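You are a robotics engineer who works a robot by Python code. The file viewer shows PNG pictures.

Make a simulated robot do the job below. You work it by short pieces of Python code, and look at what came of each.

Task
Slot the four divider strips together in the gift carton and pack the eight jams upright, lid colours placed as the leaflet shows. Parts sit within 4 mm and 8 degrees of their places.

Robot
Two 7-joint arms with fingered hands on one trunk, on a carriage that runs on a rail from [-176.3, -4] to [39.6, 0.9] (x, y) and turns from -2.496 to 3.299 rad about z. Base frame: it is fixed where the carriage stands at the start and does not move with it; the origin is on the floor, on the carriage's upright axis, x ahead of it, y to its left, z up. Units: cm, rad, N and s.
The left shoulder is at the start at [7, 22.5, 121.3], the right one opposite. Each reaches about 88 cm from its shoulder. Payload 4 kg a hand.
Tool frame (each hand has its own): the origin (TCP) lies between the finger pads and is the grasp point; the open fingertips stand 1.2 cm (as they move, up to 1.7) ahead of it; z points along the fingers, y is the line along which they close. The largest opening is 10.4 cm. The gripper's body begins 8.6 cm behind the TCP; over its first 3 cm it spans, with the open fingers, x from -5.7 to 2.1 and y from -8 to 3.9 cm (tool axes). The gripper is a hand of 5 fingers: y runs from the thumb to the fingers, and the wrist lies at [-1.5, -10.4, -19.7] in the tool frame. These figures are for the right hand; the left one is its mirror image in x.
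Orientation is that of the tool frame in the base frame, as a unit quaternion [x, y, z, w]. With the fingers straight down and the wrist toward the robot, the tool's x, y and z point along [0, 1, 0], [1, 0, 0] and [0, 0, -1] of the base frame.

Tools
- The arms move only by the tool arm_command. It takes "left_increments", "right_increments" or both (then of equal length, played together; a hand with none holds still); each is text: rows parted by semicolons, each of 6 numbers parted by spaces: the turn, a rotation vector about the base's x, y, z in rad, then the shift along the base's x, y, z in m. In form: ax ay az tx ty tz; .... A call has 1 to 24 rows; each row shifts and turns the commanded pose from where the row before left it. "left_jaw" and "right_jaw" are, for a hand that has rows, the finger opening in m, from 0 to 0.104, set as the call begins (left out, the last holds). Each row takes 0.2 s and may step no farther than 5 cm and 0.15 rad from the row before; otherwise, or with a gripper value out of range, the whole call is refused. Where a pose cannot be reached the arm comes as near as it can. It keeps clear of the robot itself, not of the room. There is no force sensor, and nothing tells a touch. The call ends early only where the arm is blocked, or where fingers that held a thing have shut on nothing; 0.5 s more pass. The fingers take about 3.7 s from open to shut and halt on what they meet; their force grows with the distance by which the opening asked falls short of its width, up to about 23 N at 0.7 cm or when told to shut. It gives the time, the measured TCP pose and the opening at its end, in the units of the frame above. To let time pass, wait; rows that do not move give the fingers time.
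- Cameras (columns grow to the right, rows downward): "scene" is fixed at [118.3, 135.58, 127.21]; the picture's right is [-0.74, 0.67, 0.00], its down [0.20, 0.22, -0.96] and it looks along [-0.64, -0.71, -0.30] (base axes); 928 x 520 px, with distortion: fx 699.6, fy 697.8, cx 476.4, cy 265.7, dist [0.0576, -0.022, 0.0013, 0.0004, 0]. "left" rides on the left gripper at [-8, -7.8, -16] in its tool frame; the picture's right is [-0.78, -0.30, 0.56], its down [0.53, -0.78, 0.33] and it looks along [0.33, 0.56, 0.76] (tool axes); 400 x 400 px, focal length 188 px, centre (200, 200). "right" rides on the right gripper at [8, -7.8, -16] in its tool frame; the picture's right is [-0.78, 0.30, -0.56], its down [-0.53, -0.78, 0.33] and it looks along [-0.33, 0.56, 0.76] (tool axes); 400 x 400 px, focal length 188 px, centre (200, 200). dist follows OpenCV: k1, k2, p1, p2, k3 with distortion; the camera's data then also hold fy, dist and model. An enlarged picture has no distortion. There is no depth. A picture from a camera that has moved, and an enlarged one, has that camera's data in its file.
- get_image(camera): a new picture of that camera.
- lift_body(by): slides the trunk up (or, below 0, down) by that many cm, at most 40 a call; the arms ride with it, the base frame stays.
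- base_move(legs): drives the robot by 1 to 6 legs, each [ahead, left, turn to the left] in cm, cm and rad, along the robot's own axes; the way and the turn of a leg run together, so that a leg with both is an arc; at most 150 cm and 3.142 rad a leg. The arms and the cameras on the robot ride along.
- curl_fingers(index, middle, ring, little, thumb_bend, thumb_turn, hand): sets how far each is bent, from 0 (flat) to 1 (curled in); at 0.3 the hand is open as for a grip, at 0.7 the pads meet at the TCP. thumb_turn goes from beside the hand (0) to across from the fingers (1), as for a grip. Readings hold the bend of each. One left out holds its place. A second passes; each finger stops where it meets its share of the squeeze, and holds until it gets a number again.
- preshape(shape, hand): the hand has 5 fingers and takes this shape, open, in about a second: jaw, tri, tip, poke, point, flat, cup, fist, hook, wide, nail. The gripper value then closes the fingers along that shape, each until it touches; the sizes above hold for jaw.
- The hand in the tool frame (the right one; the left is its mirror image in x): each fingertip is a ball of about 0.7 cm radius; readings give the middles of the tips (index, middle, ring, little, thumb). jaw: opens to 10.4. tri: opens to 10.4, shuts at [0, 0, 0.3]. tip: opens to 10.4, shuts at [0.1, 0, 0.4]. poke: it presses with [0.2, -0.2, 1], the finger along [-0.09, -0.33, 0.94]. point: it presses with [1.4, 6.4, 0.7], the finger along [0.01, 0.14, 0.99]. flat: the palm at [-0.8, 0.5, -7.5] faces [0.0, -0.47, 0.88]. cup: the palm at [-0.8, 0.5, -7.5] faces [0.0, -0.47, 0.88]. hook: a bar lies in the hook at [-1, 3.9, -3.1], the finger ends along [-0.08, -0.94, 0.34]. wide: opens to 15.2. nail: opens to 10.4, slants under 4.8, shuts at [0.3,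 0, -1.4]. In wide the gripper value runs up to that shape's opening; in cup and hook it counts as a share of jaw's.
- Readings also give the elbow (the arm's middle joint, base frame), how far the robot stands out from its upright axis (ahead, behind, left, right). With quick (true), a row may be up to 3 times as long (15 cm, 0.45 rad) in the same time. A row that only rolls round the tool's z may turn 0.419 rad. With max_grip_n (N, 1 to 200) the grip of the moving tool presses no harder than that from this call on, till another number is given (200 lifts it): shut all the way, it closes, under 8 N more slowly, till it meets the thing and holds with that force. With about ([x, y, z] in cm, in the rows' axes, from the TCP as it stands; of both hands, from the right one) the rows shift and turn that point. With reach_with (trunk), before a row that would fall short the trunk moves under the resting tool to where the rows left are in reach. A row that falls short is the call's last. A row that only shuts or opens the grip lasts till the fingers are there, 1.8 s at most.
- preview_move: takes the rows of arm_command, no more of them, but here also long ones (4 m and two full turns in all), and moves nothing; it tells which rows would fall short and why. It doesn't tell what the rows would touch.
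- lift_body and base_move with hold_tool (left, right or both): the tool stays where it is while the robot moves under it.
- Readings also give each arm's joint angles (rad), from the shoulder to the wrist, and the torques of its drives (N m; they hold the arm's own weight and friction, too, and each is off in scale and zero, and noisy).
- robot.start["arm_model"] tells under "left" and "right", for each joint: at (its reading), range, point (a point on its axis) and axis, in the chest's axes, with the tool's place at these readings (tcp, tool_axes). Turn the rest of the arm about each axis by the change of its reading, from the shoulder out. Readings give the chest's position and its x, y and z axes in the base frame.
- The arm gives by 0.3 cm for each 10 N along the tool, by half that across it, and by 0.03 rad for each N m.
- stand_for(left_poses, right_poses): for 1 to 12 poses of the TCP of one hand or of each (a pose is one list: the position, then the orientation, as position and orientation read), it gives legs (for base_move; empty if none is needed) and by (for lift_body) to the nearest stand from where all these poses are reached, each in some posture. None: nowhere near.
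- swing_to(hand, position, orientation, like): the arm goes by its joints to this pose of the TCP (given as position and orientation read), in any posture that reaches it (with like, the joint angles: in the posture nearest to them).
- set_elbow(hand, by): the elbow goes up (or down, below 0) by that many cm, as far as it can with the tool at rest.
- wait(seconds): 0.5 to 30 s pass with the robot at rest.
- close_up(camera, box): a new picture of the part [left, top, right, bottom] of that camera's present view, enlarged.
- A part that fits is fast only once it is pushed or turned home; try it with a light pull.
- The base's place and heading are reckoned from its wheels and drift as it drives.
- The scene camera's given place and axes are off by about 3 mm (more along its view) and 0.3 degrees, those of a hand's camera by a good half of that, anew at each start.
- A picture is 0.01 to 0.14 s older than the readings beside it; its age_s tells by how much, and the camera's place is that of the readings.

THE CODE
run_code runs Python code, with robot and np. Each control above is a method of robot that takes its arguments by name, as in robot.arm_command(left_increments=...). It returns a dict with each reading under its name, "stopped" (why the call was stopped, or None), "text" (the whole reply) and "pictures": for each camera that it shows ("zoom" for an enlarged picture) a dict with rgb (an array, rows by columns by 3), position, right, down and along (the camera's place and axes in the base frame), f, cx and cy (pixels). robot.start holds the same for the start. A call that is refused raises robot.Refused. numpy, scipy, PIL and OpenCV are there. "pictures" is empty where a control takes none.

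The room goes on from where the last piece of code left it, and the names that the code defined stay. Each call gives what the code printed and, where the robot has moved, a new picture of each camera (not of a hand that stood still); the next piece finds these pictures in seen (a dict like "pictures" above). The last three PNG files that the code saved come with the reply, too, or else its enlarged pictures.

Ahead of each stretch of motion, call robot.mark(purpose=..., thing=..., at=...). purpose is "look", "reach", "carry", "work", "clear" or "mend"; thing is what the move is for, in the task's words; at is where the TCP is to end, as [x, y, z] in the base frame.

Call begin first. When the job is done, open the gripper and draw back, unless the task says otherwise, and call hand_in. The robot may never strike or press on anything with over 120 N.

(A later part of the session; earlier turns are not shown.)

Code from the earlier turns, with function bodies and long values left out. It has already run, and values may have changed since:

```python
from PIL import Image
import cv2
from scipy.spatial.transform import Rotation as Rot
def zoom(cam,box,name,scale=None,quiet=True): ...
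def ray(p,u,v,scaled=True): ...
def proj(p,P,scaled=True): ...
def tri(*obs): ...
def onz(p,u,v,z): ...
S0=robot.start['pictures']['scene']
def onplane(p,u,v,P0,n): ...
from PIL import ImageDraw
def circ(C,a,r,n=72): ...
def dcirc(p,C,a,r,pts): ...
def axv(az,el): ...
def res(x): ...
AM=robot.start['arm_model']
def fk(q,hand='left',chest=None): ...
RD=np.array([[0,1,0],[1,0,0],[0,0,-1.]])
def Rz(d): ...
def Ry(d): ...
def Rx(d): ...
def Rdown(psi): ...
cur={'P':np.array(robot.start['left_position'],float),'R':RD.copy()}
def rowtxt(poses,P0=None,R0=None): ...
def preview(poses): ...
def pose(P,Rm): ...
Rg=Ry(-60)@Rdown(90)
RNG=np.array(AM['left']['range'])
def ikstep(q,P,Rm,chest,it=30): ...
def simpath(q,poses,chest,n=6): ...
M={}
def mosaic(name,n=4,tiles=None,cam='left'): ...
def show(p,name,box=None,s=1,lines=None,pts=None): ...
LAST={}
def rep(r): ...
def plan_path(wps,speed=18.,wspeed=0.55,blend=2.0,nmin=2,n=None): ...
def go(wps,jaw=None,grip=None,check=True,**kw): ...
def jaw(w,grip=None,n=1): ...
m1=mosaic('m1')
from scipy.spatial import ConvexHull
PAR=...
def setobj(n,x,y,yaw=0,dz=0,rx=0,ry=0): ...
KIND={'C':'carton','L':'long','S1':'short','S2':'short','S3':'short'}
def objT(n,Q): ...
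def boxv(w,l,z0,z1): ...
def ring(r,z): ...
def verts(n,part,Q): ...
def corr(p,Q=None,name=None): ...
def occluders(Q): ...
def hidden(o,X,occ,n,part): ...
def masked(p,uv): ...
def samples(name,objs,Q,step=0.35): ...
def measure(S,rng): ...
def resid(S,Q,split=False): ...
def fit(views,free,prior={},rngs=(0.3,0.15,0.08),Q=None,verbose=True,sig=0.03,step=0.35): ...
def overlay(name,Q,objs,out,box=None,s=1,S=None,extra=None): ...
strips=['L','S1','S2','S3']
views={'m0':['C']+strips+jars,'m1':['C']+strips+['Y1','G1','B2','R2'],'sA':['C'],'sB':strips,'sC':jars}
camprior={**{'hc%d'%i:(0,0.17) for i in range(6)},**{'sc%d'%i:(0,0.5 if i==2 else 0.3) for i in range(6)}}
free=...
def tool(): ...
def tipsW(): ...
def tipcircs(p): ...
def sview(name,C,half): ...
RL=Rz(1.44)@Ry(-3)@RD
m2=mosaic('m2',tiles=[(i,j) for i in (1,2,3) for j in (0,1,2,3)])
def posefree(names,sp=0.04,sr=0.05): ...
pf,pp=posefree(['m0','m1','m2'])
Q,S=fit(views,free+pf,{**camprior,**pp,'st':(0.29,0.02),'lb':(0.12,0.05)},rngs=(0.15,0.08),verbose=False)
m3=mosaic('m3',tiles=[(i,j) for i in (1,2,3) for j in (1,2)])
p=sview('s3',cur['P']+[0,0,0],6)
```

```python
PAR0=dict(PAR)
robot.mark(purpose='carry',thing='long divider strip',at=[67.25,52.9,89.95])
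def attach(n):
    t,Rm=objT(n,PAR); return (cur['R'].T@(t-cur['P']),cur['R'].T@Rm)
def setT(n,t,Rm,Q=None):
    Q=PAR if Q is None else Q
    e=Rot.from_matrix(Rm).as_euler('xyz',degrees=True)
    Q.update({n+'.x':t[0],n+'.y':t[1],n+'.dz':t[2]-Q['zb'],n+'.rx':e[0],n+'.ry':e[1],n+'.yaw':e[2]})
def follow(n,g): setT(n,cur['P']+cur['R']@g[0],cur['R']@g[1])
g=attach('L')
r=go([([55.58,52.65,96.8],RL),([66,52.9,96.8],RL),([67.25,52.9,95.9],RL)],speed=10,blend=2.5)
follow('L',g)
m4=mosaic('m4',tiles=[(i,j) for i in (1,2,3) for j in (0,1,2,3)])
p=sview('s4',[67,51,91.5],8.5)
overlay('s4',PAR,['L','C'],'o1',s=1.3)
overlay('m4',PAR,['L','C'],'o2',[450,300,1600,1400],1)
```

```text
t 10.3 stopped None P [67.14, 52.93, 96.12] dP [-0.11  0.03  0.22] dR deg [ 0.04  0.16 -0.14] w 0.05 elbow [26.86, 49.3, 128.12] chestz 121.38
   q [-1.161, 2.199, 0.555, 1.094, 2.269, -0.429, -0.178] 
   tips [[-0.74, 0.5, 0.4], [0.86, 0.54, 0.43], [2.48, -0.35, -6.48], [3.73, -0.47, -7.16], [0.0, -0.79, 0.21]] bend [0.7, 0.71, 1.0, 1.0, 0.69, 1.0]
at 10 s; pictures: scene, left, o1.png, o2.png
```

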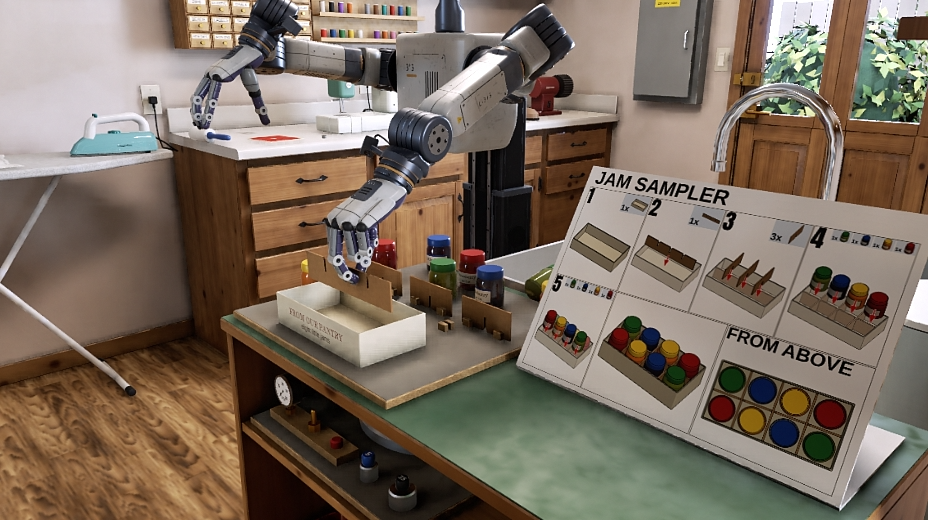

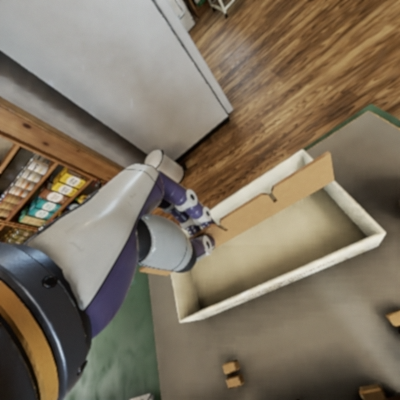

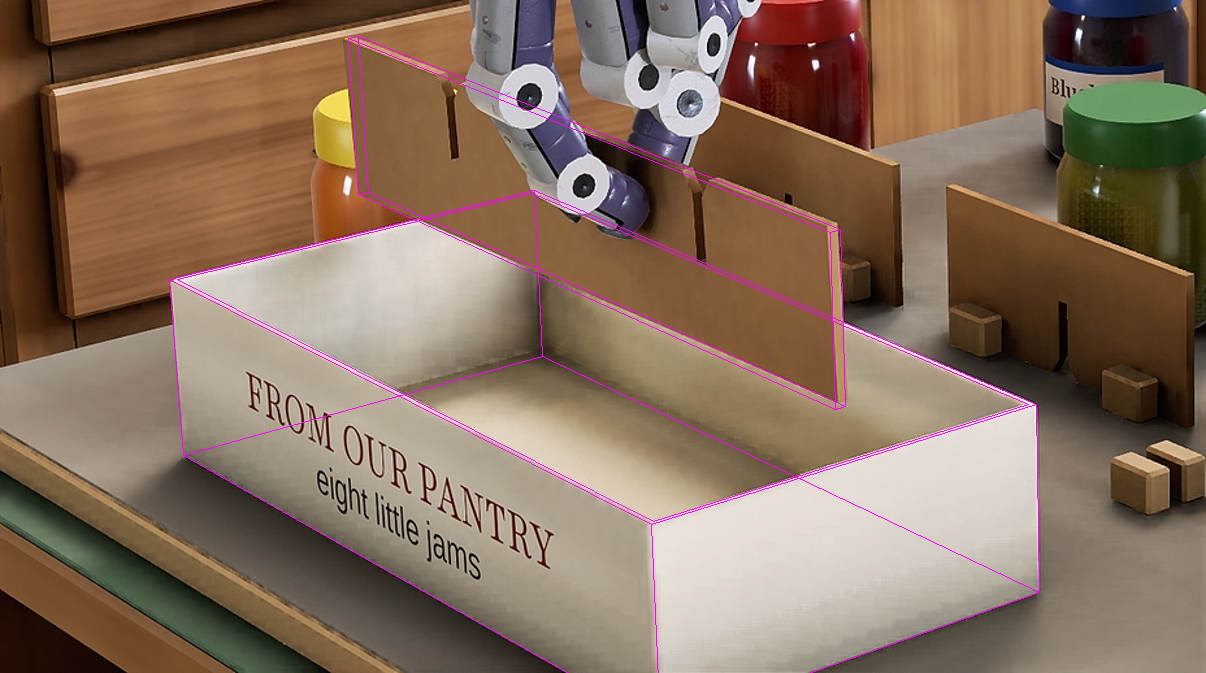

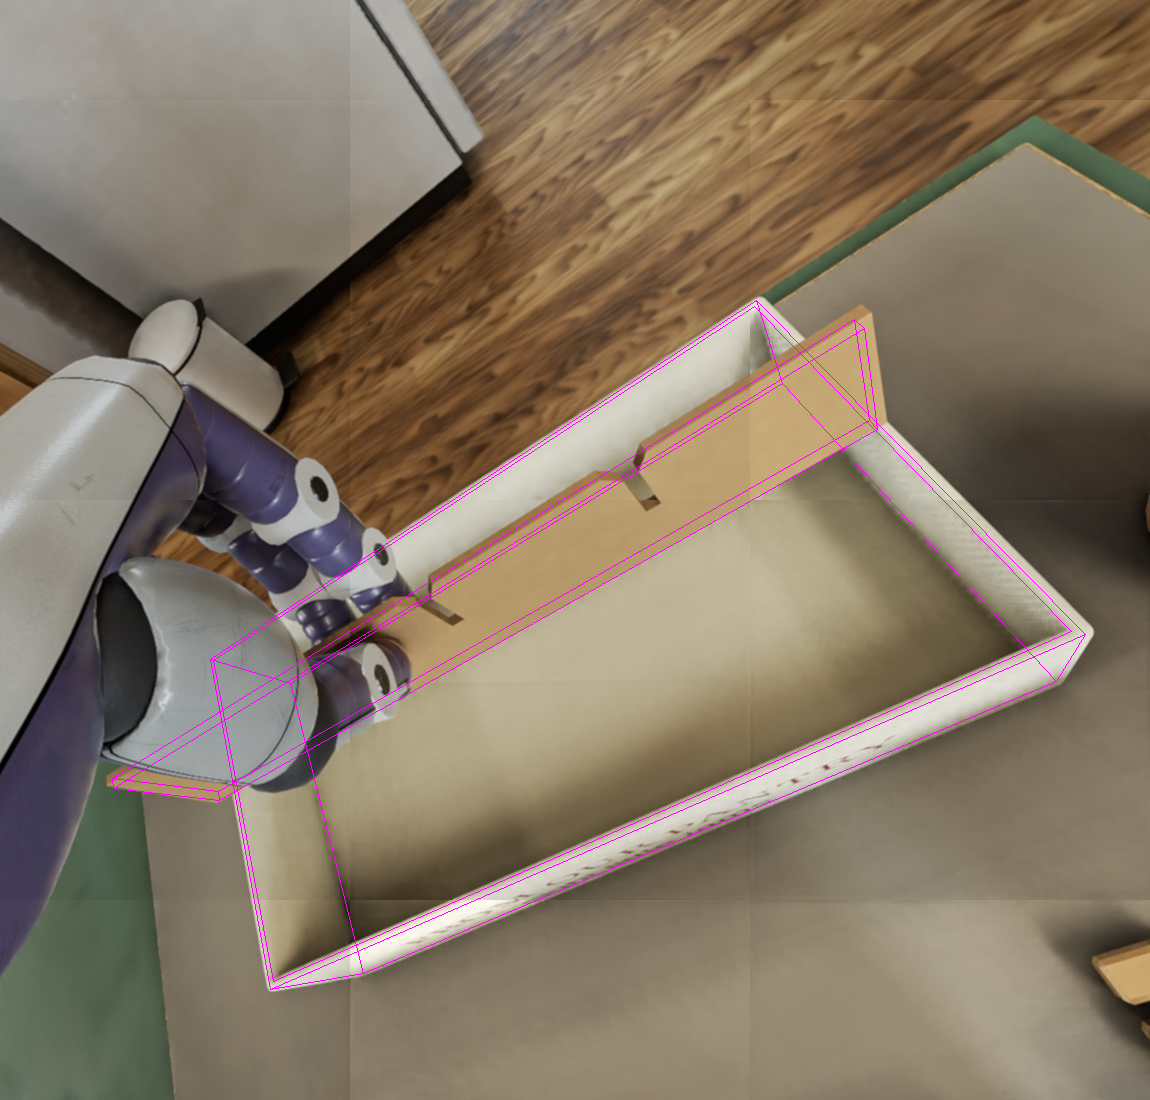

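```python
def jac(q,chest):
    m=AM['left']; Rm=np.eye(3); t=np.zeros(3); pts=[];ax=[]
    for i in range(7):
        p=np.array(m['point'][i]); a=np.array(m['axis'][i]); a=a/np.linalg.norm(a)
        pts.append(Rm@p+t); ax.append(Rm@a)
        Ri=cv2.Rodrigues(a*(q[i]-m['at'][i]))[0]; t=Rm@(p-Ri@p)+t; Rm=Rm@Ri
    P=Rm@np.array(m['tcp'])+t; T=Rm@np.array(m['tool_axes']).T; pts=np.array(pts);ax=np.array(ax)
    return P+chest[:3],T,pts+chest[:3],np.vstack([np.cross(ax,P-pts).T/30,ax.T])
def ikbest(q,P,Rm,chest,it=150,gain=1):
    q=np.array(q,float);chest=np.array(chest,float)
    for k in range(it):
        p,T,pts,J=jac(q,chest); e=np.r_[(np.array(P)-p)/30,cv2.Rodrigues(Rm@T.T)[0].ravel()]
        Ji=J.T@np.linalg.inv(J@J.T+1e-4*np.eye(6))
        gr=np.exp(-(q-RNG[:,0])/0.25)-np.exp(-(RNG[:,1]-q)/0.25)
        nv=np.linalg.svd(J)[2][-1]
        d=Ji@e; d*=min(1,0.1/(np.abs(d).max()+1e-9))
        if k<it-8: d=d+nv*np.clip(nv@gr*0.5,-0.04,0.04)*gain
        q=q+d
    return q,np.linalg.norm(e),pts
plan=[('Lput',[67,53,90],RL),('S3',[51.3,63.5,90],RL),('S3up',[51.3,63.5,99],RL),('S3put',[67,56.4,90],Rz(90)@RL),('S1',[51.8,37.6,90],RL),('S1put',[67,45.4,90],Rz(90)@RL),('G1',[46.6,47.8,92],Rdown(46)),('far',[69.7,59.1,92.3],Rdown(46)),('B1',[37,35,92],Rdown(46)),('Y2',[41,68,92],Rdown(46)),('put',[64,42,92],Rdown(46)),('G2pre',[24,57.8,95],Rg),('G2',[29.2,57.8,88.8],Rg),('G2put',[69.7,59.1,92.3],Rz(-45)@Ry(74.4)@Rg)]
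for zc in (121.4,113,106):
    print(zc); q=LAST['left_joint angles']
    for n,P,Rm in plan:
        q,e,pts=ikbest(q,P,Rm,[0,0,zc]); print('%-6s'%n,np.round(q,2),'err %.3f'%e,'margin %.2f'%np.minimum(q-RNG[:,0],RNG[:,1]-q).min(),'elbow',np.round(pts[3]))
print(preview([([67.25,52.9,90],RL)])['text'])
```

```text
121.4
Lput   [-1.3   2.25  0.51  1.04  2.52 -0.31 -0.37] err 0.000 margin -0.14 elbow [ 29.  48. 126.]
S3     [-0.81  1.75  0.23  1.31  2.27 -0.39 -0.54] err 0.000 margin 0.34 elbow [ 13.  56. 125.]
S3up   [ 0.17  1.57 -0.27  1.37  1.75 -0.79 -0.24] err 0.000 margin 0.99 elbow [  9.  56. 121.]
S3put  [ 1.2   0.62 -1.01  0.62  0.42 -1.5   1.57] err 0.000 margin 0.51 elbow [ 34.  41. 112.]
S1     [ 0.77  1.37 -1.07  2.    0.78 -0.86  0.89] err 0.000 margin 0.51 elbow [ 14.  55. 116.]
S1put  [ 1.46  0.62 -1.79  0.9   1.01 -1.55  1.98] err 0.000 margin 0.46 elbow [ 36.  41. 118.]
G1     [ 1.04  1.5  -1.33  2.05  0.73 -1.26  1.56] err 0.000 margin 0.46 elbow [ 11.  56. 120.]
far    [ 1.26  0.85 -1.22  0.75  0.89 -1.02  0.83] err 0.000 margin 0.72 elbow [ 30.  47. 115.]
B1     [ 1.08  1.42 -1.5   2.51  0.59 -1.63  1.96] err 0.000 margin 0.01 elbow [ 13.  56. 118.]
Y2     [ 0.84  1.76 -1.27  1.65  1.05 -0.71  1.08] err 0.000 margin 0.80 elbow [  4.  56. 125.]
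put    [ 1.33  0.97 -1.5   1.49  0.8  -1.31  1.46] err 0.000 margin 0.70 elbow [ 27.  49. 116.]
G2pre  [ 1.72  2.68 -2.27  2.3  -0.35 -0.45  2.79] err 0.000 margin -0.11 elbow [-22.  39. 116.]
G2     [ 1.98  2.58 -2.49  2.15 -0.44 -0.55  2.75] err 0.000 margin -0.01 elbow [-18.  42. 109.]
G2put  [ 1.35  0.71 -1.38  0.58  0.81 -1.11  0.75] err 0.000 margin 0.55 elbow [ 34.  43. 116.]
113
Lput   [-1.07  2.21  0.48  1.12  2.31 -0.45 -0.19] err 0.000 margin 0.08 elbow [ 26.  49. 121.]
S3     [-0.19  1.6   0.04  1.37  1.79 -0.75 -0.26] err 0.000 margin 0.96 elbow [  9.  56. 114.]
S3up   [-0.01  1.62  0.1   1.37  1.74 -0.98 -0.21] err 0.000 margin 0.94 elbow [  9.  56. 115.]
S3put  [-1.3   2.59  0.48  0.74  1.74 -1.22  1.73] err 0.000 margin -0.15 elbow [ 36.  40. 119.]
S1     [-0.58  1.93  0.26  2.07  1.01 -0.66  1.09] err 0.000 margin 0.45 elbow [ 15.  54. 122.]
S1put  [-1.25  2.64  0.63  0.99  1.6  -1.38  2.  ] err 0.000 margin -0.10 elbow [ 36.  38. 121.]
G1     [-0.24  1.79  0.07  2.09  1.   -1.23  1.56] err 0.000 margin 0.42 elbow [ 11.  56. 120.]
far    [-1.17  2.43  0.42  0.82  1.93 -0.72  0.86] err 0.000 margin -0.02 elbow [ 32.  44. 121.]
B1     [-0.37  1.97  0.18  2.57  0.99 -1.42  2.09] err 0.000 margin -0.06 elbow [ 14.  54. 125.]
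Y2     [ 0.81  1.85 -1.06  1.69  1.22 -0.87  0.92] err 0.000 margin 0.71 elbow [  2.  56. 119.]
put    [ 1.58  1.   -1.62  1.53  0.94 -1.39  1.41] err 0.000 margin 0.61 elbow [ 27.  50. 113.]
G2pre  [ 1.51  2.7  -1.97  2.44 -0.   -0.47  2.69] err 0.000 margin -0.13 elbow [-23.  39. 114.]
G2     [ 1.76  2.52 -2.23  2.33 -0.17 -0.63  2.7 ] err 0.000 margin 0.04 elbow [-19.  44. 107.]
G2put  [ 1.5   0.75 -1.42  0.67  0.86 -1.24  0.71] err 0.000 margin 0.63 elbow [ 33.  44. 111.]
106
Lput   [-0.94  2.19  0.52  1.12  2.21 -0.6  -0.12] err 0.000 margin 0.21 elbow [ 25.  50. 117.]
S3     [ 0.13  1.5   0.06  1.37  1.59 -1.06 -0.2 ] err 0.000 margin 0.95 elbow [  9.  56. 104.]
S3up   [ 1.1   1.48 -0.65  1.31  1.53 -1.31 -0.19] err 0.000 margin 0.70 elbow [ 12.  56. 105.]
S3put  [ 1.7   0.72 -1.78  0.74  1.03 -1.59  1.61] err 0.000 margin 0.42 elbow [ 34.  43. 109.]
S1     [ 1.41  1.44 -1.29  2.07  1.16 -1.14  0.73] err 0.000 margin 0.44 elbow [ 13.  56. 105.]
S1put  [ 1.81  0.64 -1.98  0.99  1.22 -1.69  1.89] err 0.000 margin 0.32 elbow [ 35.  41. 112.]
G1     [ 1.54  1.53 -1.35  2.08  1.03 -1.58  1.31] err 0.000 margin 0.43 elbow [ 10.  56. 106.]
far    [ 1.61  0.88 -1.39  0.79  1.02 -1.24  0.74] err 0.000 margin 0.76 elbow [ 30.  48. 107.]
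B1     [ 2.    1.45 -1.75  2.55  1.17 -1.85  1.78] err 0.000 margin -0.04 elbow [ 13.  56. 108.]
Y2     [ 1.23  1.81 -1.15  1.68  1.23 -1.16  0.76] err 0.000 margin 0.75 elbow [  1.  56. 109.]
put    [ 1.78  0.99 -1.71  1.52  1.06 -1.46  1.35] err 0.000 margin 0.55 elbow [ 27.  50. 110.]
G2pre  [ 1.42  2.76 -1.68  2.49  0.44 -0.47  2.46] err 0.000 margin -0.19 elbow [-23.  37. 111.]
G2     [ 1.61  2.53 -1.94  2.43  0.13 -0.66  2.6 ] err 0.000 margin 0.04 elbow [-20.  44. 104.]
G2put  [ 1.63  0.74 -1.44  0.64  0.88 -1.33  0.63] err 0.000 margin 0.60 elbow [ 33.  44. 108.]
left hand would fall short: row 1 (row 1: joint 1, 5 at its end (1 is at the shoulder); short by 2.6 cm and 0.0 rad; another posture of the arm reaches the last pose; with reach_with the robot looks for a place from which the rows are in reach)
left fingertips at the last pose, as now bent (base frame): [[67.8, 52.2, 89.7], [67.7, 53.9, 89.7], [66.4, 55.5, 96.5], [66.3, 56.7, 97.1], [66.4, 53.0, 89.8]]
at 10 s; pictures: scene
```

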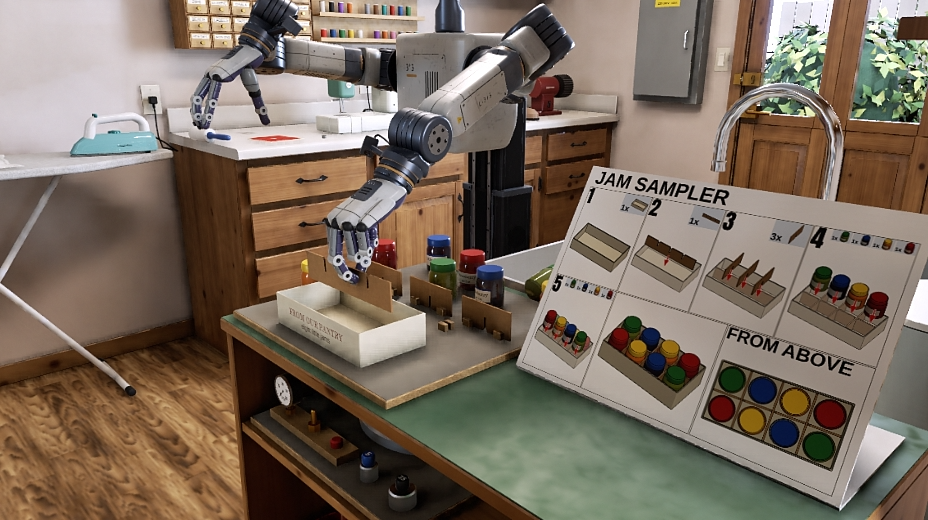

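```python
Rg=Ry(-55)@Rdown(90)
plan=[('Lput',[67,53,90],RL),('S3',[51.3,63.5,90],RL),('S3put',[67,56.4,90],Rz(90)@RL),('S1',[51.8,37.6,97],RL),('S1put',[67,45.4,97],Rz(90)@RL),('G1',[46.6,47.8,101],Rdown(46)),('far',[69.7,59.1,92.3],Rdown(46)),('B1',[37,35,101],Rdown(46)),('Y2',[41,68,92],Rdown(46)),('G2pre',[27,57.8,95],Rg),('G2',[29.2,57.8,88.8],Rg),('G2put',[69.7,59.1,92.3],Rz(-45)@Ry(74.4)@Rg)]
for xc,zc in [(12,136),(12,141),(16,136),(16,141),(20,136),(20,141)]:
    q=[-0.1,0.65,0.32,1.52,0.84,-1,-0.32];o=[]
    for n,P,Rm in plan:
        q,e,pts=ikbest(q,P,Rm,[xc,0.3,zc],it=80); o.append('%s %.2f [%.1f %.1f] z%d'%(n,np.minimum(q-RNG[:,0],RNG[:,1]-q).min(),q[0],q[1],pts[3][2]))
    print(xc,zc,' | '.join(o))
# null-space sweep at the present tool pose for some base advances
for xc in (12,15,18,21):
    q,e,pts=ikbest(LAST['left_joint angles'],cur['P'],RL,[xc,0.3,121.4],it=30,gain=0); print(xc,np.round(q,2),np.round(pts[3]))
    ch=np.array([xc,0.3,121.4]);prev=None
    for k in range(60):
        p,T,pts,J=jac(q,ch); nv=np.linalg.svd(J)[2][-1]
        if prev is None:
            if jac(q+0.01*nv,ch)[2][3][2]>pts[3][2]: nv=-nv
        elif nv@prev<0: nv=-nv
        prev=nv; q,e,pts=ikbest(q+0.05*nv,cur['P'],RL,ch,it=3,gain=0)
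        if k%10==9: print('    ',np.round(q,2),np.round(pts[3]))
```

```text
12 136 Lput 1.18 [0.1 0.8] z112 | S3 0.82 [-0.3 0.8] z113 | S3put 0.58 [0.5 0.3] z108 | S1 0.30 [-0.5 0.7] z112 | S1put 0.36 [0.5 0.0] z106 | G1 0.22 [-0.5 0.6] z111 | far 0.96 [0.4 0.8] z114 | B1 -0.17 [-0.8 0.3] z111 | Y2 0.77 [-0.4 0.5] z108 | G2pre 0.23 [-0.7 -0.2] z110 | G2 0.33 [-0.8 -0.1] z110 | G2put 0.77 [0.5 0.5] z110
12 141 Lput 1.10 [0.2 0.7] z115 | S3 0.86 [-0.3 0.8] z118 | S3put 0.70 [0.5 0.3] z113 | S1 0.42 [-0.5 0.8] z119 | S1put 0.40 [0.4 0.1] z111 | G1 0.31 [-0.5 0.5] z114 | far 1.00 [0.4 0.7] z117 | B1 -0.04 [-0.8 0.4] z117 | Y2 0.75 [-0.4 0.5] z113 | G2pre 0.28 [-0.8 -0.1] z115 | G2 0.34 [-0.7 -0.1] z113 | G2put 0.19 [0.6 0.3] z114
16 136 Lput 1.09 [-0.0 0.8] z112 | S3 0.78 [-0.4 0.7] z111 | S3put 0.56 [0.4 0.3] z106 | S1 0.22 [-0.6 0.5] z110 | S1put 0.34 [0.4 -0.0] z105 | G1 0.14 [-0.6 0.4] z109 | far 0.91 [0.2 0.8] z112 | B1 -0.22 [-0.9 0.1] z113 | Y2 0.75 [-0.4 0.4] z107 | G2pre 0.13 [-0.3 -0.3] z104 | G2 0.23 [0.1 -0.2] z102 | G2put 0.68 [0.4 0.3] z107
16 141 Lput 1.13 [0.0 0.7] z115 | S3 0.78 [-0.4 0.7] z116 | S3put 0.66 [0.4 0.3] z111 | S1 0.34 [-0.6 0.6] z116 | S1put 0.38 [0.3 0.1] z109 | G1 0.24 [-0.6 0.4] z113 | far 1.03 [0.2 0.7] z115 | B1 -0.08 [-1.0 0.1] z120 | Y2 0.74 [-0.4 0.4] z112 | G2pre 0.21 [-0.7 -0.2] z115 | G2 0.29 [-0.7 -0.1] z113 | G2put 0.86 [0.4 0.5] z113
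20 136 Lput 0.97 [-0.2 0.8] z111 | S3 0.75 [-0.4 0.6] z109 | S3put 0.53 [0.3 0.2] z104 | S1 0.15 [-0.6 0.3] z109 | S1put 0.32 [0.3 -0.0] z103 | G1 0.07 [-0.6 0.3] z108 | far 0.88 [0.0 0.8] z111 | B1 -0.25 [-1.1 -0.1] z118 | Y2 0.72 [-0.4 0.3] z106 | G2pre 0.22 [-0.1 -0.2] z102 | G2 0.23 [0.0 -0.2] z102 | G2put 0.72 [0.3 0.3] z105
20 141 Lput 1.01 [-0.1 0.7] z115 | S3 0.75 [-0.4 0.6] z114 | S3put 0.63 [0.2 0.3] z109 | S1 0.27 [-0.7 0.3] z115 | S1put 0.36 [0.2 0.0] z108 | G1 0.18 [-0.6 0.2] z113 | far 1.00 [0.1 0.7] z114 | B1 -0.10 [-1.1 -0.1] z123 | Y2 0.71 [-0.4 0.3] z111 | G2pre 0.19 [-0.1 -0.2] z107 | G2 0.24 [-0.0 -0.2] z107 | G2put 0.68 [0.3 0.3] z110
12 [-0.59  2.07 -0.05  1.61  1.95 -0.22  0.14] [ 30.  53. 134.]
     [-0.62  1.88  0.17  1.61  1.64 -0.41  0.28] [ 27.  55. 129.]
     [-0.84  1.74  0.53  1.61  1.5  -0.57  0.28] [ 25.  56. 125.]
     [-1.15  1.69  0.91  1.61  1.44 -0.64  0.26] [ 25.  56. 123.]
     [-1.48  1.67  1.28  1.61  1.41 -0.69  0.25] [ 24.  56. 121.]
     [-1.81  1.67  1.65  1.61  1.38 -0.72  0.24] [ 24.  56. 120.]
     [-2.15  1.68  2.02  1.61  1.36 -0.76  0.23] [ 24.  56. 119.]
15 [-0.45  2.08 -0.22  1.7   1.91 -0.17  0.18] [ 31.  53. 135.]
     [-0.36  1.87 -0.1   1.7   1.59 -0.39  0.32] [ 27.  55. 130.]
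     [-0.4   1.63  0.16  1.7   1.41 -0.64  0.28] [ 25.  57. 123.]
     [-0.73  1.59  0.52  1.7   1.38 -0.68  0.27] [ 24.  57. 122.]
     [-1.08  1.59  0.88  1.7   1.38 -0.69  0.27] [ 24.  57. 121.]
     [-1.43  1.58  1.24  1.7   1.37 -0.7   0.27] [ 24.  57. 121.]
     [-1.78  1.58  1.59  1.7   1.37 -0.7   0.26] [ 24.  57. 121.]
18 [-0.33  2.11 -0.39  1.79  1.89 -0.11  0.19] [ 32.  52. 137.]
     [-0.16  1.92 -0.37  1.79  1.58 -0.31  0.35] [ 29.  55. 132.]
     [ 0.18  1.74 -0.53  1.79  1.45 -0.52  0.32] [ 26.  56. 126.]
     [ 0.56  1.67 -0.83  1.79  1.4  -0.61  0.3 ] [ 25.  57. 124.]
     [ 0.93  1.65 -1.16  1.79  1.38 -0.65  0.29] [ 25.  57. 123.]
     [ 1.29  1.65 -1.5   1.79  1.36 -0.68  0.28] [ 25.  57. 122.]
     [ 1.66  1.65 -1.84  1.79  1.35 -0.71  0.27] [ 24.  57. 121.]
21 [-0.22  2.13 -0.54  1.87  1.88 -0.05  0.19] [ 33.  52. 138.]
     [-0.04  2.   -0.56  1.87  1.57 -0.22  0.38] [ 30.  54. 134.]
     [ 0.32  1.84 -0.74  1.87  1.46 -0.43  0.35] [ 27.  56. 129.]
     [ 0.7   1.77 -1.03  1.87  1.41 -0.54  0.31] [ 26.  56. 126.]
     [ 1.08  1.74 -1.34  1.87  1.38 -0.62  0.29] [ 25.  57. 124.]
     [ 1.45  1.73 -1.66  1.87  1.35 -0.68  0.27] [ 24.  57. 122.]
     [ 1.83  1.75 -1.98  1.87  1.32 -0.75  0.24] [ 24.  57. 120.]
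at 10 s; pictures: none, as the robot has not moved
```

```python
zoom('left',[345,205,395,255],'c1',scale=2)
zoom('left',[165,285,215,335],'c2',scale=2)
zoom('left',[295,145,345,195],'c3',scale=2)
```

```text
at 10 s; pictures: c1.png, c2.png, c3.png
```

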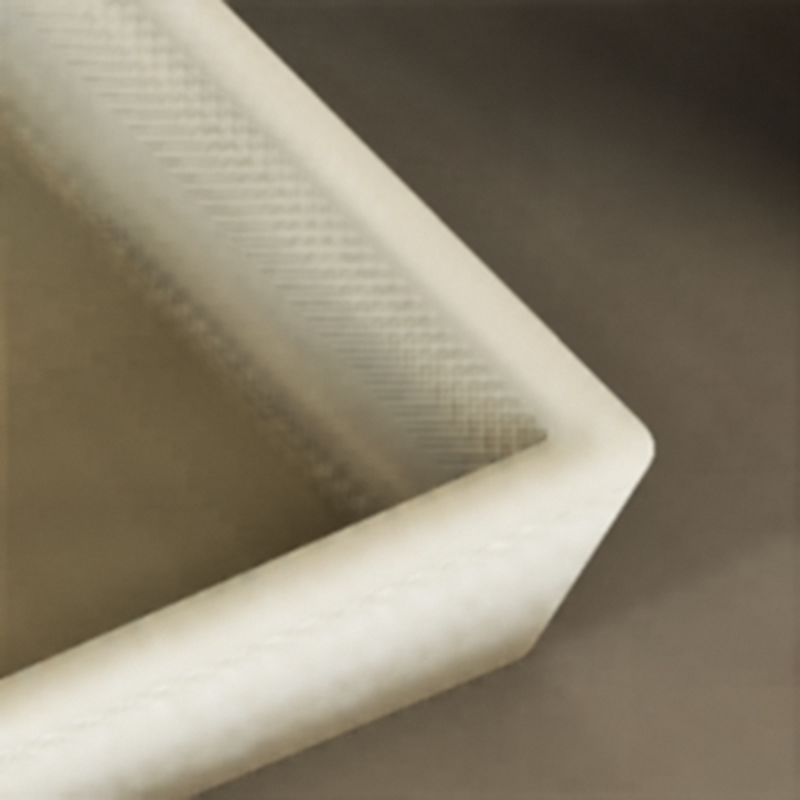

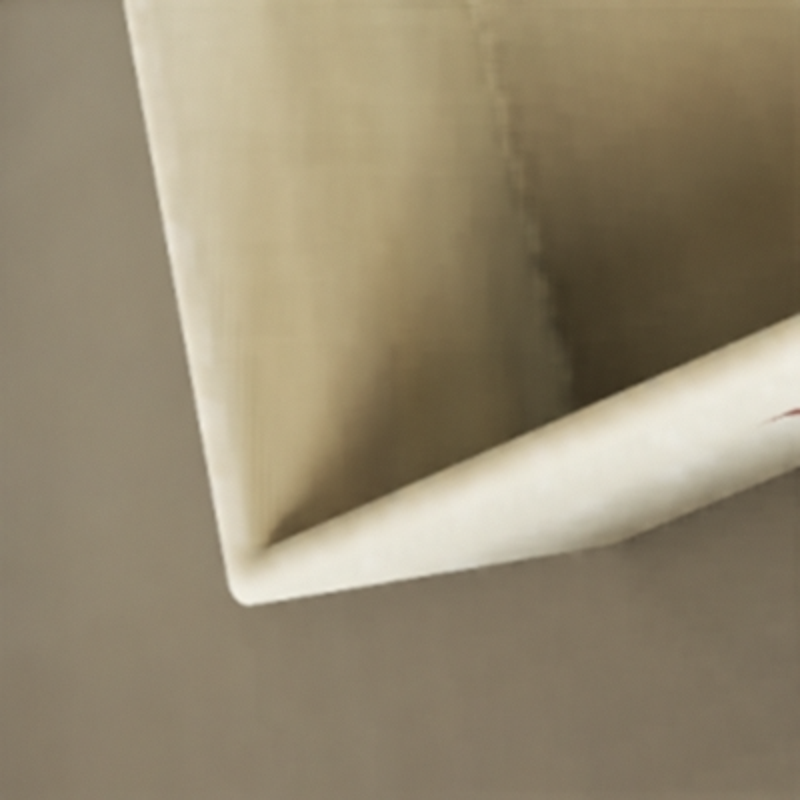

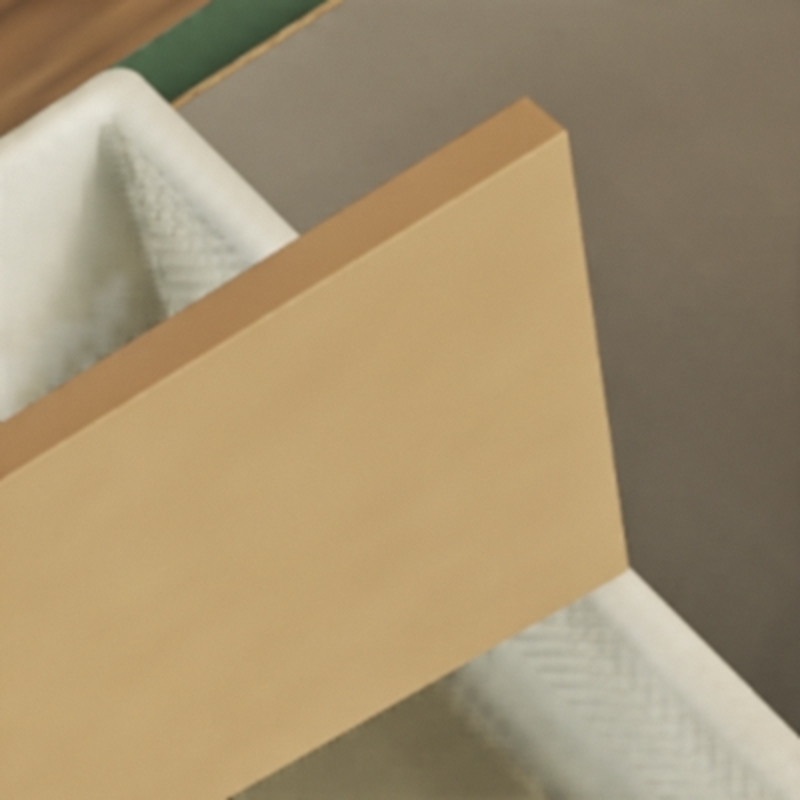

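```python
PAR['cb']=0.12;PAR['ct']=0.3;PAR['cw']+=0.08;PAR['cl']+=0.08;PAR['ch']+=0.05
_verts0=verts
ANG=np.radians([0,15,30,45,60,75,90])
OCT=np.array([[np.cos(e)*np.cos(a),np.cos(e)*np.sin(a),np.sin(e)] for e in np.radians([0,30,60]) for a in np.radians([0,30,60,90])]+[[0,0,1]])
SG=np.array([[sx,sy,sz] for sx in(1,-1) for sy in(1,-1) for sz in(1,-1)])
def verts(n,part,Q):
    if KIND[n]!='carton': return _verts0(n,part,Q)
    b=Q['cb']
    if part==0:
        h=np.array([Q['cw'],Q['cl'],Q['ch']])/2
        V=(SG[:,None]*((h-b)+b*OCT)[None]).reshape(-1,3)+[0,0,h[2]]
    else:
        V=np.vstack([boxv(Q['cw']-2*Q['ct']+2*b*(1-np.cos(a)),Q['cl']-2*Q['ct']+2*b*(1-np.cos(a)),0,Q['ch']-b+b*np.sin(a))[4:] for a in ANG])
    t,Rm=objT(n,Q); return V@Rm.T+t
ABSENT=set()
def samples(name,objs,Q,step=0.35):
    p=corr(M[name],Q,name); ab=p.get('absent',ABSENT); occ=[o for o in occluders(Q) if o[0] not in ab]; out=[]
    for n in objs:
        k=KIND[n]
        for part in ((0,1) if k in('carton','jar') else (0,)):
            V=verts(n,part,Q); uv=proj(p,V,False)
            if ((V-p['position'])@p['along']).min()<2: continue
            if k=='carton' and part==1:
                c=V.mean(0); E=[]
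                for i,j in ((0,1),(1,2),(2,3),(3,0)):
                    o=((V[i]+V[j])/2-c)[:2];o/=np.linalg.norm(o); d=p['position']-V[i]
                    if o@d[:2]>0.3: a=4*np.abs(ANG-np.arctan2(o@d[:2],d[2])).argmin(); E.append((i+a,j+a))
            else:
                h=ConvexHull(uv).vertices; E=list(zip(h,np.roll(h,-1)))
                if (k=='jar' and part==1) or k=='carton': E=[(i,j) for i,j in E if np.linalg.norm(V[i]-V[j])>2]
            I=[];J=[];T=[]
            for i,j in E:
                m=max(1,int(np.linalg.norm(V[i]-V[j])/step))
                for t in (np.arange(m)+.5)/m: I.append(i);J.append(j);T.append(t)
            if not I: continue
            I,J,T=map(np.array,(I,J,T)); X=V[I]+(V[J]-V[I])*T[:,None]; x=proj(p,X,False)
            ok=~hidden(p['position'],X,occ,n,part)&~masked(p,x)
            t,Rm=objT(n,Q); loc=(X-t)@Rm
            if k=='long': ok&=~((loc[:,2]>2)&(np.abs((loc[:,1]+2.75)%5.5-2.75)<0.75)&(np.abs(loc[:,1])<8))
            if k=='short': ok&=~((loc[:,2]<2)&(np.abs(loc[:,1])<0.75))
            if k in('long','short') and Q[n+'.dz']<1.0: ok&=loc[:,2]>1.3
            if k=='carton': ok&=loc[:,2]>0.4
            tg=uv[J]-uv[I]; tg/=np.linalg.norm(tg,axis=1)[:,None]+1e-9
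            if ok.any(): out.append(dict(view=name,n=n,part=part,I=I[ok],J=J[ok],T=T[ok],x=x[ok],tg=tg[ok],k=((X-p['position'])@p['along']/p['f'])[ok]))
    return out
def overlay(name,Q,objs,out,box=None,s=1,S=None,extra=None):
    p=corr(M[name],Q,name); im=Image.fromarray(np.asarray(p['rgb']).astype(np.uint8))
    if box is None: box=[0,0,im.width,im.height]
    im=im.crop(box).resize((int((box[2]-box[0])*s),int((box[3]-box[1])*s)),Image.BICUBIC); d=ImageDraw.Draw(im)
    def ln(X,c=(255,0,255)):
        if ((np.array(X)-p['position'])@p['along']).min()>1: d.line([tuple(a) for a in (proj(p,X,False)-box[:2])*s],fill=c,width=1)
    for n in objs:
        k=KIND[n];V=_verts0(n,0,Q)
        if k=='jar':
            for W in (V[:48],V[96:],verts(n,1,Q)[48:96]): ln(np.vstack([W,W[:1]]))
        elif k=='carton': ln(verts(n,1,Q)[[0,1,2,3,0]])
        else:
            for i,j in [(0,1),(1,2),(2,3),(3,0),(4,5),(5,6),(6,7),(7,4),(0,4),(1,5),(2,6),(3,7)]: ln(V[[i,j]])
    for X in (extra or []): ln(X,(0,255,0))
    for t in (S or []):
        if t['view']==name:
            for a in (t['m']-box[:2])*s: d.ellipse([a[0]-1,a[1]-1,a[0]+1,a[1]+1],fill=(0,255,255))
    im.save(out+'.png')
def handmask(p,name=None):
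    # fingers and palm as balls, for pictures that do not ride on the hand
    P,Rm=tool(); T=np.array(LAST['left_fingertips']); q=corr(p,PAR,name); polys=[]
    chains=[[T[i],T[i]+[0,1.4,-0.7],[T[i][0]*1.3,min(T[i][1]+2.5,5.8),-2.9],[T[i][0]*1.5,3.0,-7.7]] for i in (0,1)]
    chains+=[[T[2],[3,1.5,-3.2],[3.2,2.5,-8]],[T[3],[4.5,0.5,-4.3],[5,1.8,-8.5]],[T[4],T[4]+[0,-1.1,-2],[0,-4,-6],[0,-3,-11]],[[0,2,-9],[4,1,-10],[1.5,-10,-20],[-2,-5,-14],[5,-5,-14]]]
    for ch in chains:
        segs=list(zip(ch[:-1],ch[1:])) if len(ch)<5 else [ch]
        for sg in segs:
            X=np.vstack([circ(P+Rm@np.array(c,float),P-q['position'],1.35,12) for c in sg]); uv=proj(q,X,False); polys.append(uv[ConvexHull(uv).vertices])
    p['mask']=polys
KIND['L0']='long'
for k in('x','y','dz','rx','ry','yaw'): PAR['L0.'+k]=PAR0['L.'+k]
ABSENT.add('L0')
for v in views:
    views[v]=['L0' if o=='L' else o for o in views[v]]; M[v]['absent']={'L'}
handmask(M['s4']); PAR['L.dz']+=0.2;PAR['L.x']-=0.05
views['m4']=['C','L'];views['s4']=['C','L']
pf,pp=posefree(['m0','m1','m2','m4'])
free=[k.replace('L.','L0.') for k in free]
dof=lambda n:[n+'.'+k for k in('x','y','dz','rx','ry','yaw')]
Q,S=fit(views,free+pf+['cb']+dof('L'),{**camprior,**pp,'st':(0.29,0.02),'lb':(0.12,0.05),'cb':(0.12,0.03)},rngs=(0.25,0.12,0.07),verbose=False)
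print('; '.join('%s %.3f'%(k,Q[k]) for k in free+['cb']+dof('L')+pf))
print(' | '.join('%s/%s%d n%d %.3f'%(s['view'],s['n'],s['part'],len(r),np.median(np.abs(r))) for s,r in zip(S,resid(S,Q,True)) if s['n'] in 'CL'))
overlay('m4',Q,['L','C'],'o2',[450,500,1600,1400],1,S)
```

```text
zb 86.159; cw 11.287; cl 22.249; ch 5.015; ct 0.243; st 0.293; sh 4.401; ll 21.455; sl 10.435; jh 6.501; lr 2.193; lh 1.310; jr 2.407; lb 0.154; C.x 67.154; C.y 50.890; C.yaw 1.320; L0.x 55.458; L0.y 50.661; L0.yaw 1.305; S1.x 51.760; S1.y 37.577; S1.yaw 1.294; S2.x 51.460; S2.y 50.576; S2.yaw 1.358; S3.x 51.151; S3.y 63.545; S3.yaw 1.410; Y1.x 63.034; Y1.y 34.035; R1.x 47.093; R1.y 30.976; B1.x 37.200; B1.y 35.161; G1.x 46.616; G1.y 47.852; R2.x 39.129; R2.y 46.976; B2.x 43.137; B2.y 55.835; hc0 0.046; hc1 0.057; hc2 0.020; hc3 0.016; hc4 0.097; hc5 0.187; sc0 0.059; sc1 -0.140; sc2 -0.086; sc3 -0.154; sc4 0.023; sc5 -0.527; cb 0.125; L.x 67.039; L.y 50.775; L.dz 6.283; L.rx 0.324; L.ry 2.043; L.yaw 1.615; m0#0 -0.033; m0#1 -0.024; m0#2 0.002; m0#3 0.026; m0#4 -0.039; m0#5 -0.006; m1#0 0.018; m1#1 0.010; m1#2 -0.061; m1#3 -0.034; m1#4 0.034; m1#5 -0.012; m2#0 0.020; m2#1 -0.035; m2#2 0.017; m2#3 0.038; m2#4 0.023; m2#5 0.029; m4#0 -0.002; m4#1 0.052; m4#2 0.043; m4#3 -0.029; m4#4 -0.010; m4#5 0.006
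m0/C0 n103 0.001 | m0/C1 n51 0.016 | m1/C0 n84 0.001 | m1/C1 n35 0.011 | sA/C0 n116 0.002 | sA/C1 n93 0.022 | m2/C0 n94 0.008 | m2/C1 n31 0.013 | m4/C0 n84 0.049 | m4/C1 n56 0.003 | m4/L0 n68 0.002 | s4/C0 n65 0.002 | s4/C1 n93 0.023 | s4/L0 n112 0.001
at 10 s; pictures: o2.png
```

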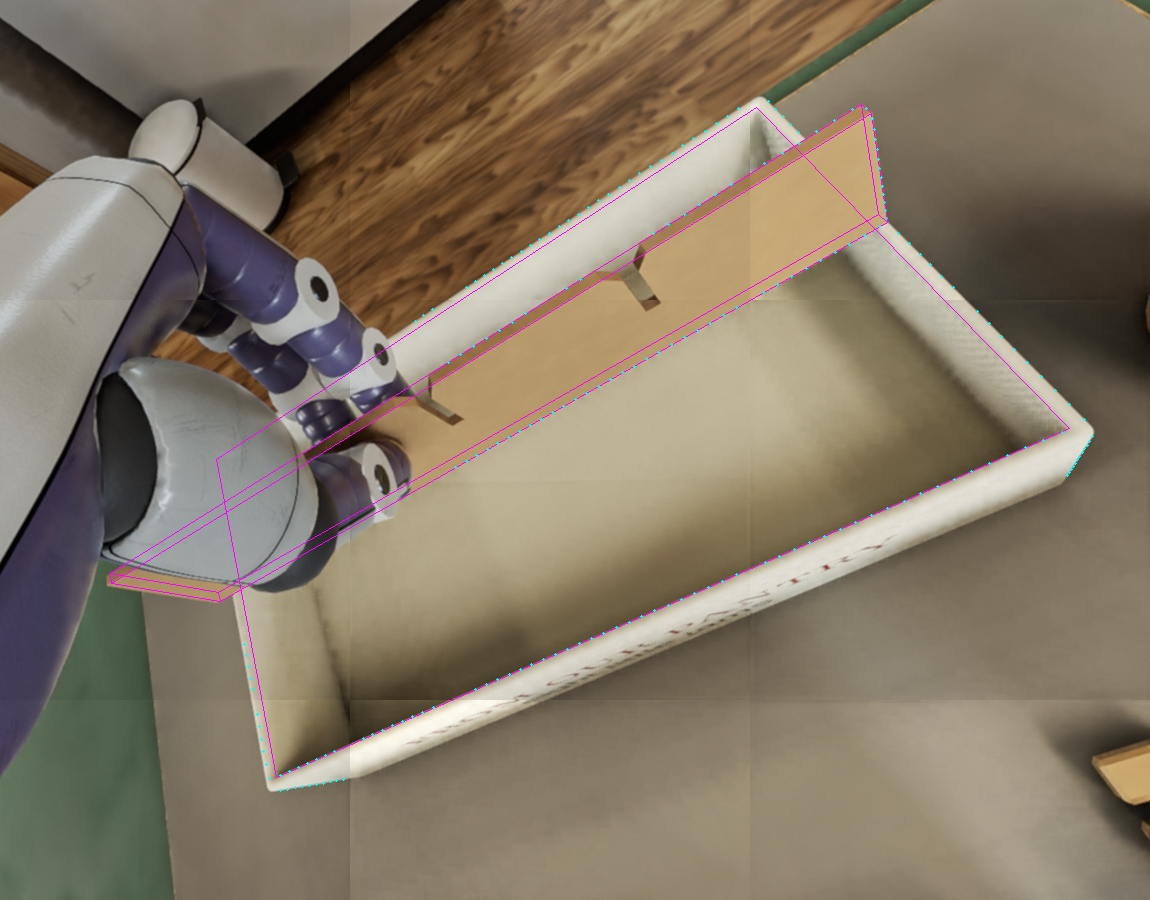

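```python
PAR.update(Q)
def edges(S,Q,view=None,n=None):
    for s,r in zip(S,resid(S,Q,True)):
        if (view and s['view'] not in view) or (n and s['n']!=n): continue
        V=verts(s['n'],s['part'],Q); t,Rm=objT(s['n'],Q)
        for i,j in sorted(set(zip(s['I'],s['J']))):
            m=(s['I']==i)&(s['J']==j); print(s['view'],s['n'],s['part'],np.round(((V[i]+V[j])/2-t)@Rm,1),m.sum(),np.round(r[m][np.linspace(0,m.sum()-1,5).astype(int)],3))
edges(S,Q,['m4','s4'],'C')
overlay('m4',Q,['L','C'],'o2',[520,1020,900,1320],3,S)
```

```text
m4 C 0 [ 5.6 -0.   5. ] 31 [0.017 0.025 0.008 0.008 0.015]
m4 C 0 [ -0.  -11.1   4.9] 20 [0.085 0.076 0.078 0.075 0.073]
m4 C 0 [-0.  11.1  5. ] 11 [ 0.003  0.011  0.004  0.012 -0.004]
m4 C 0 [-5.6 11.   2.5] 10 [0.095 0.102 0.101 0.108 0.098]
m4 C 0 [ -5.6 -11.1   2.5] 12 [0.091 0.097 0.093 0.094 0.088]
m4 C 1 [-5.4 -0.   4.9] 56 [ 0.014  0.008  0.001 -0.008  0.012]
s4 C 0 [ -0.  -11.1   5. ] 20 [-0.001 -0.001 -0.001 -0.001 -0.002]
s4 C 0 [  5.6 -11.1   2.5] 12 [-0.014 -0.014 -0.013 -0.013 -0.012]
s4 C 0 [-5.6 11.1  2.5] 12 [ 0.     0.     0.009  0.002 -0.006]
s4 C 0 [-5.6 -0.   5. ] 21 [-0.002 -0.002 -0.003 -0.003 -0.004]
s4 C 1 [ 0.  10.9  5. ] 31 [-0.    -0.009 -0.009  0.005  0.019]
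s4 C 1 [ 5.5 -0.   5. ] 62 [ 0.029  0.019 -0.014 -0.025  0.031]
at 10 s; pictures: o2.png
```

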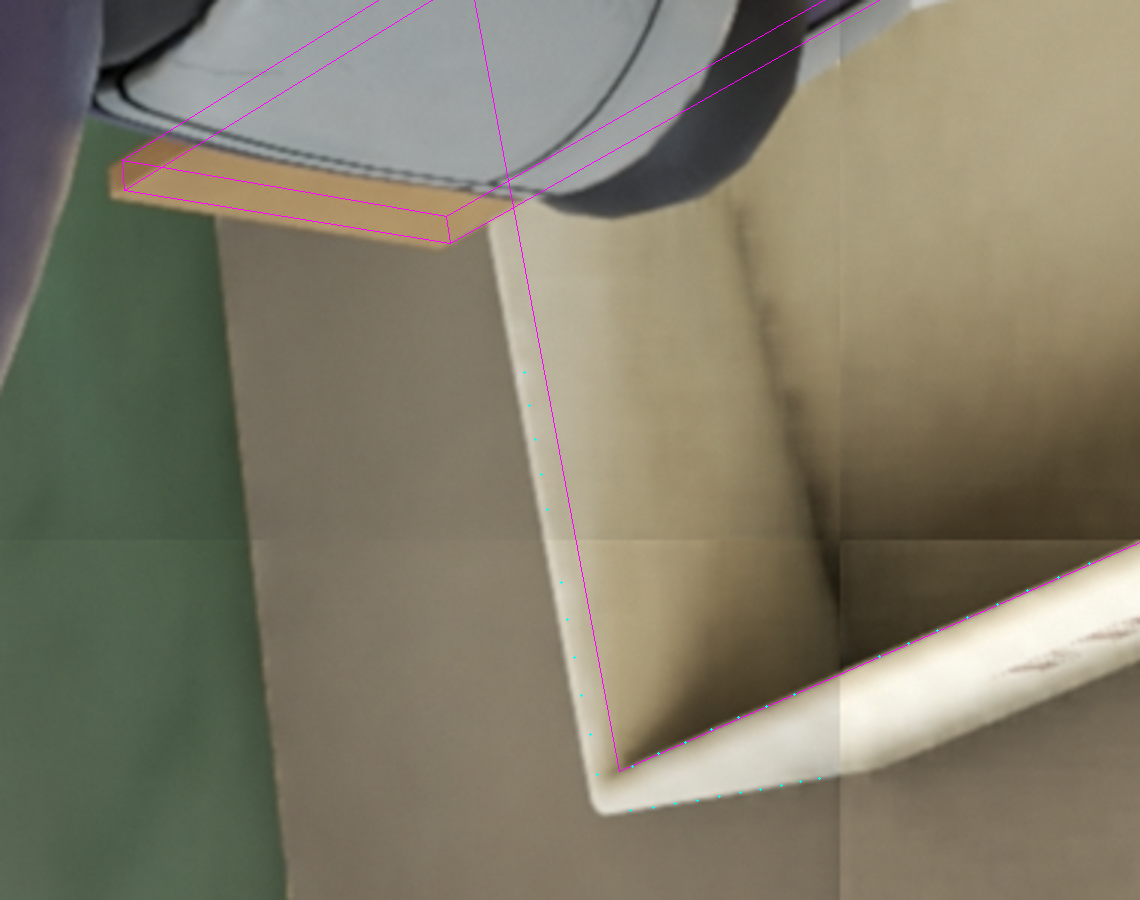

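```python
def fit(views,free,prior={},rngs=(0.3,0.15,0.08),Q=None,verbose=True,sig=0.015,step=0.35):
    Q=dict(PAR if Q is None else Q)
    for k in free: Q.setdefault(k,0.)
    pm=np.array([prior.get(k,(Q[k],30))[0] for k in free]); ps=np.array([prior.get(k,(0,30))[1] for k in free])
    for rng in rngs:
        S=measure(sum([samples(v,o,Q,step) for v,o in views.items()],[]),rng); c=max(0.02,rng/3)
        r0=resid(S,Q); J=np.zeros((len(r0),len(free)))
        for i,k in enumerate(free):
            Q[k]+=1e-3; J[:,i]=(resid(S,Q)-r0)/1e-3; Q[k]-=1e-3
        for it in range(15):
            r=resid(S,Q); w=1/(1+(r/c)**2)/(sig*3)**2; x=np.array([Q[k] for k in free])
            H=J.T@(J*w[:,None])+np.diag(1/ps**2); Q.update(zip(free,x-np.linalg.solve(H,J.T@(w*r)+(x-pm)/ps**2)))
    sd=np.sqrt(np.diag(np.linalg.inv(H)))
    if verbose:
        print('; '.join('%s %.3f(%.2f)'%(k,Q[k],e) for k,e in zip(free,sd)))
        print(' | '.join('%s/%s.%d n%d %.3f'%(s['view'],s['n'],s['part'],len(r),np.percentile(np.abs(r),75)) for s,r in zip(S,resid(S,Q,True))))
    return Q,S
pf,pp=posefree(['m0','m1','m2','m4'],0.12,0.15)
PAR['m4#2']=0.2
Q,S=fit(views,free+pf+['cb']+dof('L'),{**camprior,**pp,'st':(0.29,0.02),'lb':(0.12,0.05),'cb':(0.12,0.03)},rngs=(0.3,0.2,0.12,0.07))
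overlay('m4',Q,['L','C'],'o2',[450,500,1600,1400],1,S)
```

```text
zb 86.227(0.18); cw 11.281(0.04); cl 22.301(0.07); ch 4.987(0.02); ct 0.292(0.02); st 0.302(0.01); sh 4.374(0.02); ll 21.442(0.08); sl 10.430(0.04); jh 6.477(0.03); lr 2.192(0.01); lh 1.313(0.01); jr 2.408(0.01); lb 0.164(0.02); C.x 67.117(0.17); C.y 50.867(0.16); C.yaw 1.295(0.12); L0.x 55.454(0.16); L0.y 50.624(0.17); L0.yaw 1.277(0.13); S1.x 51.753(0.17); S1.y 37.545(0.18); S1.yaw 1.247(0.15); S2.x 51.465(0.17); S2.y 50.545(0.17); S2.yaw 1.287(0.14); S3.x 51.172(0.16); S3.y 63.530(0.17); S3.yaw 1.326(0.14); Y1.x 63.008(0.18); Y1.y 33.998(0.18); R1.x 47.091(0.18); R1.y 30.940(0.19); B1.x 37.206(0.18); B1.y 35.121(0.19); G1.x 46.623(0.17); G1.y 47.827(0.17); R2.x 39.136(0.17); R2.y 46.952(0.17); B2.x 43.148(0.17); B2.y 55.817(0.17); hc0 0.015(0.16); hc1 -0.023(0.16); hc2 0.030(0.15); hc3 -0.060(0.09); hc4 0.176(0.08); hc5 0.223(0.10); sc0 0.152(0.23); sc1 -0.107(0.17); sc2 0.106(0.36); sc3 -0.119(0.02); sc4 -0.036(0.11); sc5 -0.509(0.04); m0#0 -0.082(0.07); m0#1 -0.095(0.07); m0#2 -0.032(0.09); m0#3 -0.025(0.08); m0#4 -0.012(0.08); m0#5 0.051(0.08); m1#0 -0.008(0.06); m1#1 -0.048(0.06); m1#2 -0.085(0.06); m1#3 -0.138(0.08); m1#4 0.113(0.08); m1#5 0.080(0.08); m2#0 0.032(0.07); m2#1 -0.007(0.06); m2#2 -0.014(0.06); m2#3 0.079(0.08); m2#4 0.046(0.08); m2#5 0.079(0.08); m4#0 0.066(0.07); m4#1 0.139(0.07); m4#2 0.146(0.07); m4#3 0.038(0.10); m4#4 -0.010(0.12); m4#5 -0.036(0.09); cb 0.164(0.03); L.x 67.018(0.17); L.y 50.793(0.17); L.dz 6.260(0.02); L.rx 0.338(0.06); L.ry 1.912(0.19); L.yaw 1.587(0.13)
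m0/C.0 n103 0.013 | m0/C.1 n51 0.038 | m0/L0.0 n40 0.005 | m0/S1.0 n44 0.013 | m0/S2.0 n42 0.012 | m0/Y1.0 n54 0.027 | m0/Y1.1 n22 0.031 | m0/R1.0 n54 0.028 | m0/R1.1 n22 0.019 | m0/B1.0 n54 0.013 | m0/B1.1 n20 0.086 | m0/G1.0 n54 0.034 | m0/G1.1 n22 0.013 | m0/R2.0 n51 0.035 | m0/R2.1 n15 0.016 | m0/B2.0 n46 0.025 | m0/B2.1 n22 0.108 | m1/C.0 n84 0.007 | m1/C.1 n35 0.014 | m1/L0.0 n34 0.002 | m1/S1.0 n27 0.007 | m1/S2.0 n45 0.010 | m1/S3.0 n41 0.009 | m1/Y1.0 n48 0.015 | m1/Y1.1 n22 0.036 | m1/G1.0 n48 0.022 | m1/G1.1 n22 0.010 | m1/B2.0 n47 0.023 | m1/B2.1 n19 0.043 | m1/R2.0 n19 0.022 | m1/R2.1 n11 0.036 | sA/C.0 n117 0.005 | sA/C.1 n93 0.055 | sB/L0.0 n65 0.009 | sB/S1.0 n44 0.008 | sB/S2.0 n41 0.006 | sB/S3.0 n46 0.003 | sC/Y1.0 n56 0.010 | sC/Y1.1 n8 0.022 | sC/R1.0 n56 0.016 | sC/R1.1 n13 0.119 | sC/B1.0 n56 0.012 | sC/B1.1 n17 0.085 | sC/G1.0 n56 0.014 | sC/G1.1 n15 0.043 | sC/R2.0 n56 0.011 | sC/R2.1 n11 0.028 | sC/B2.0 n56 0.011 | sC/B2.1 n20 0.038 | m2/C.0 n92 0.011 | m2/C.1 n31 0.021 | m2/L0.0 n30 0.006 | m2/S1.0 n18 0.004 | m2/S2.0 n39 0.008 | m2/S3.0 n37 0.006 | m2/G1.0 n51 0.016 | m2/G1.1 n22 0.006 | m4/C.0 n84 0.008 | m4/C.1 n57 0.010 | m4/L.0 n67 0.007 | s4/C.0 n65 0.006 | s4/C.1 n93 0.041 | s4/L.0 n112 0.006
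at 10 s; pictures: o2.png
```

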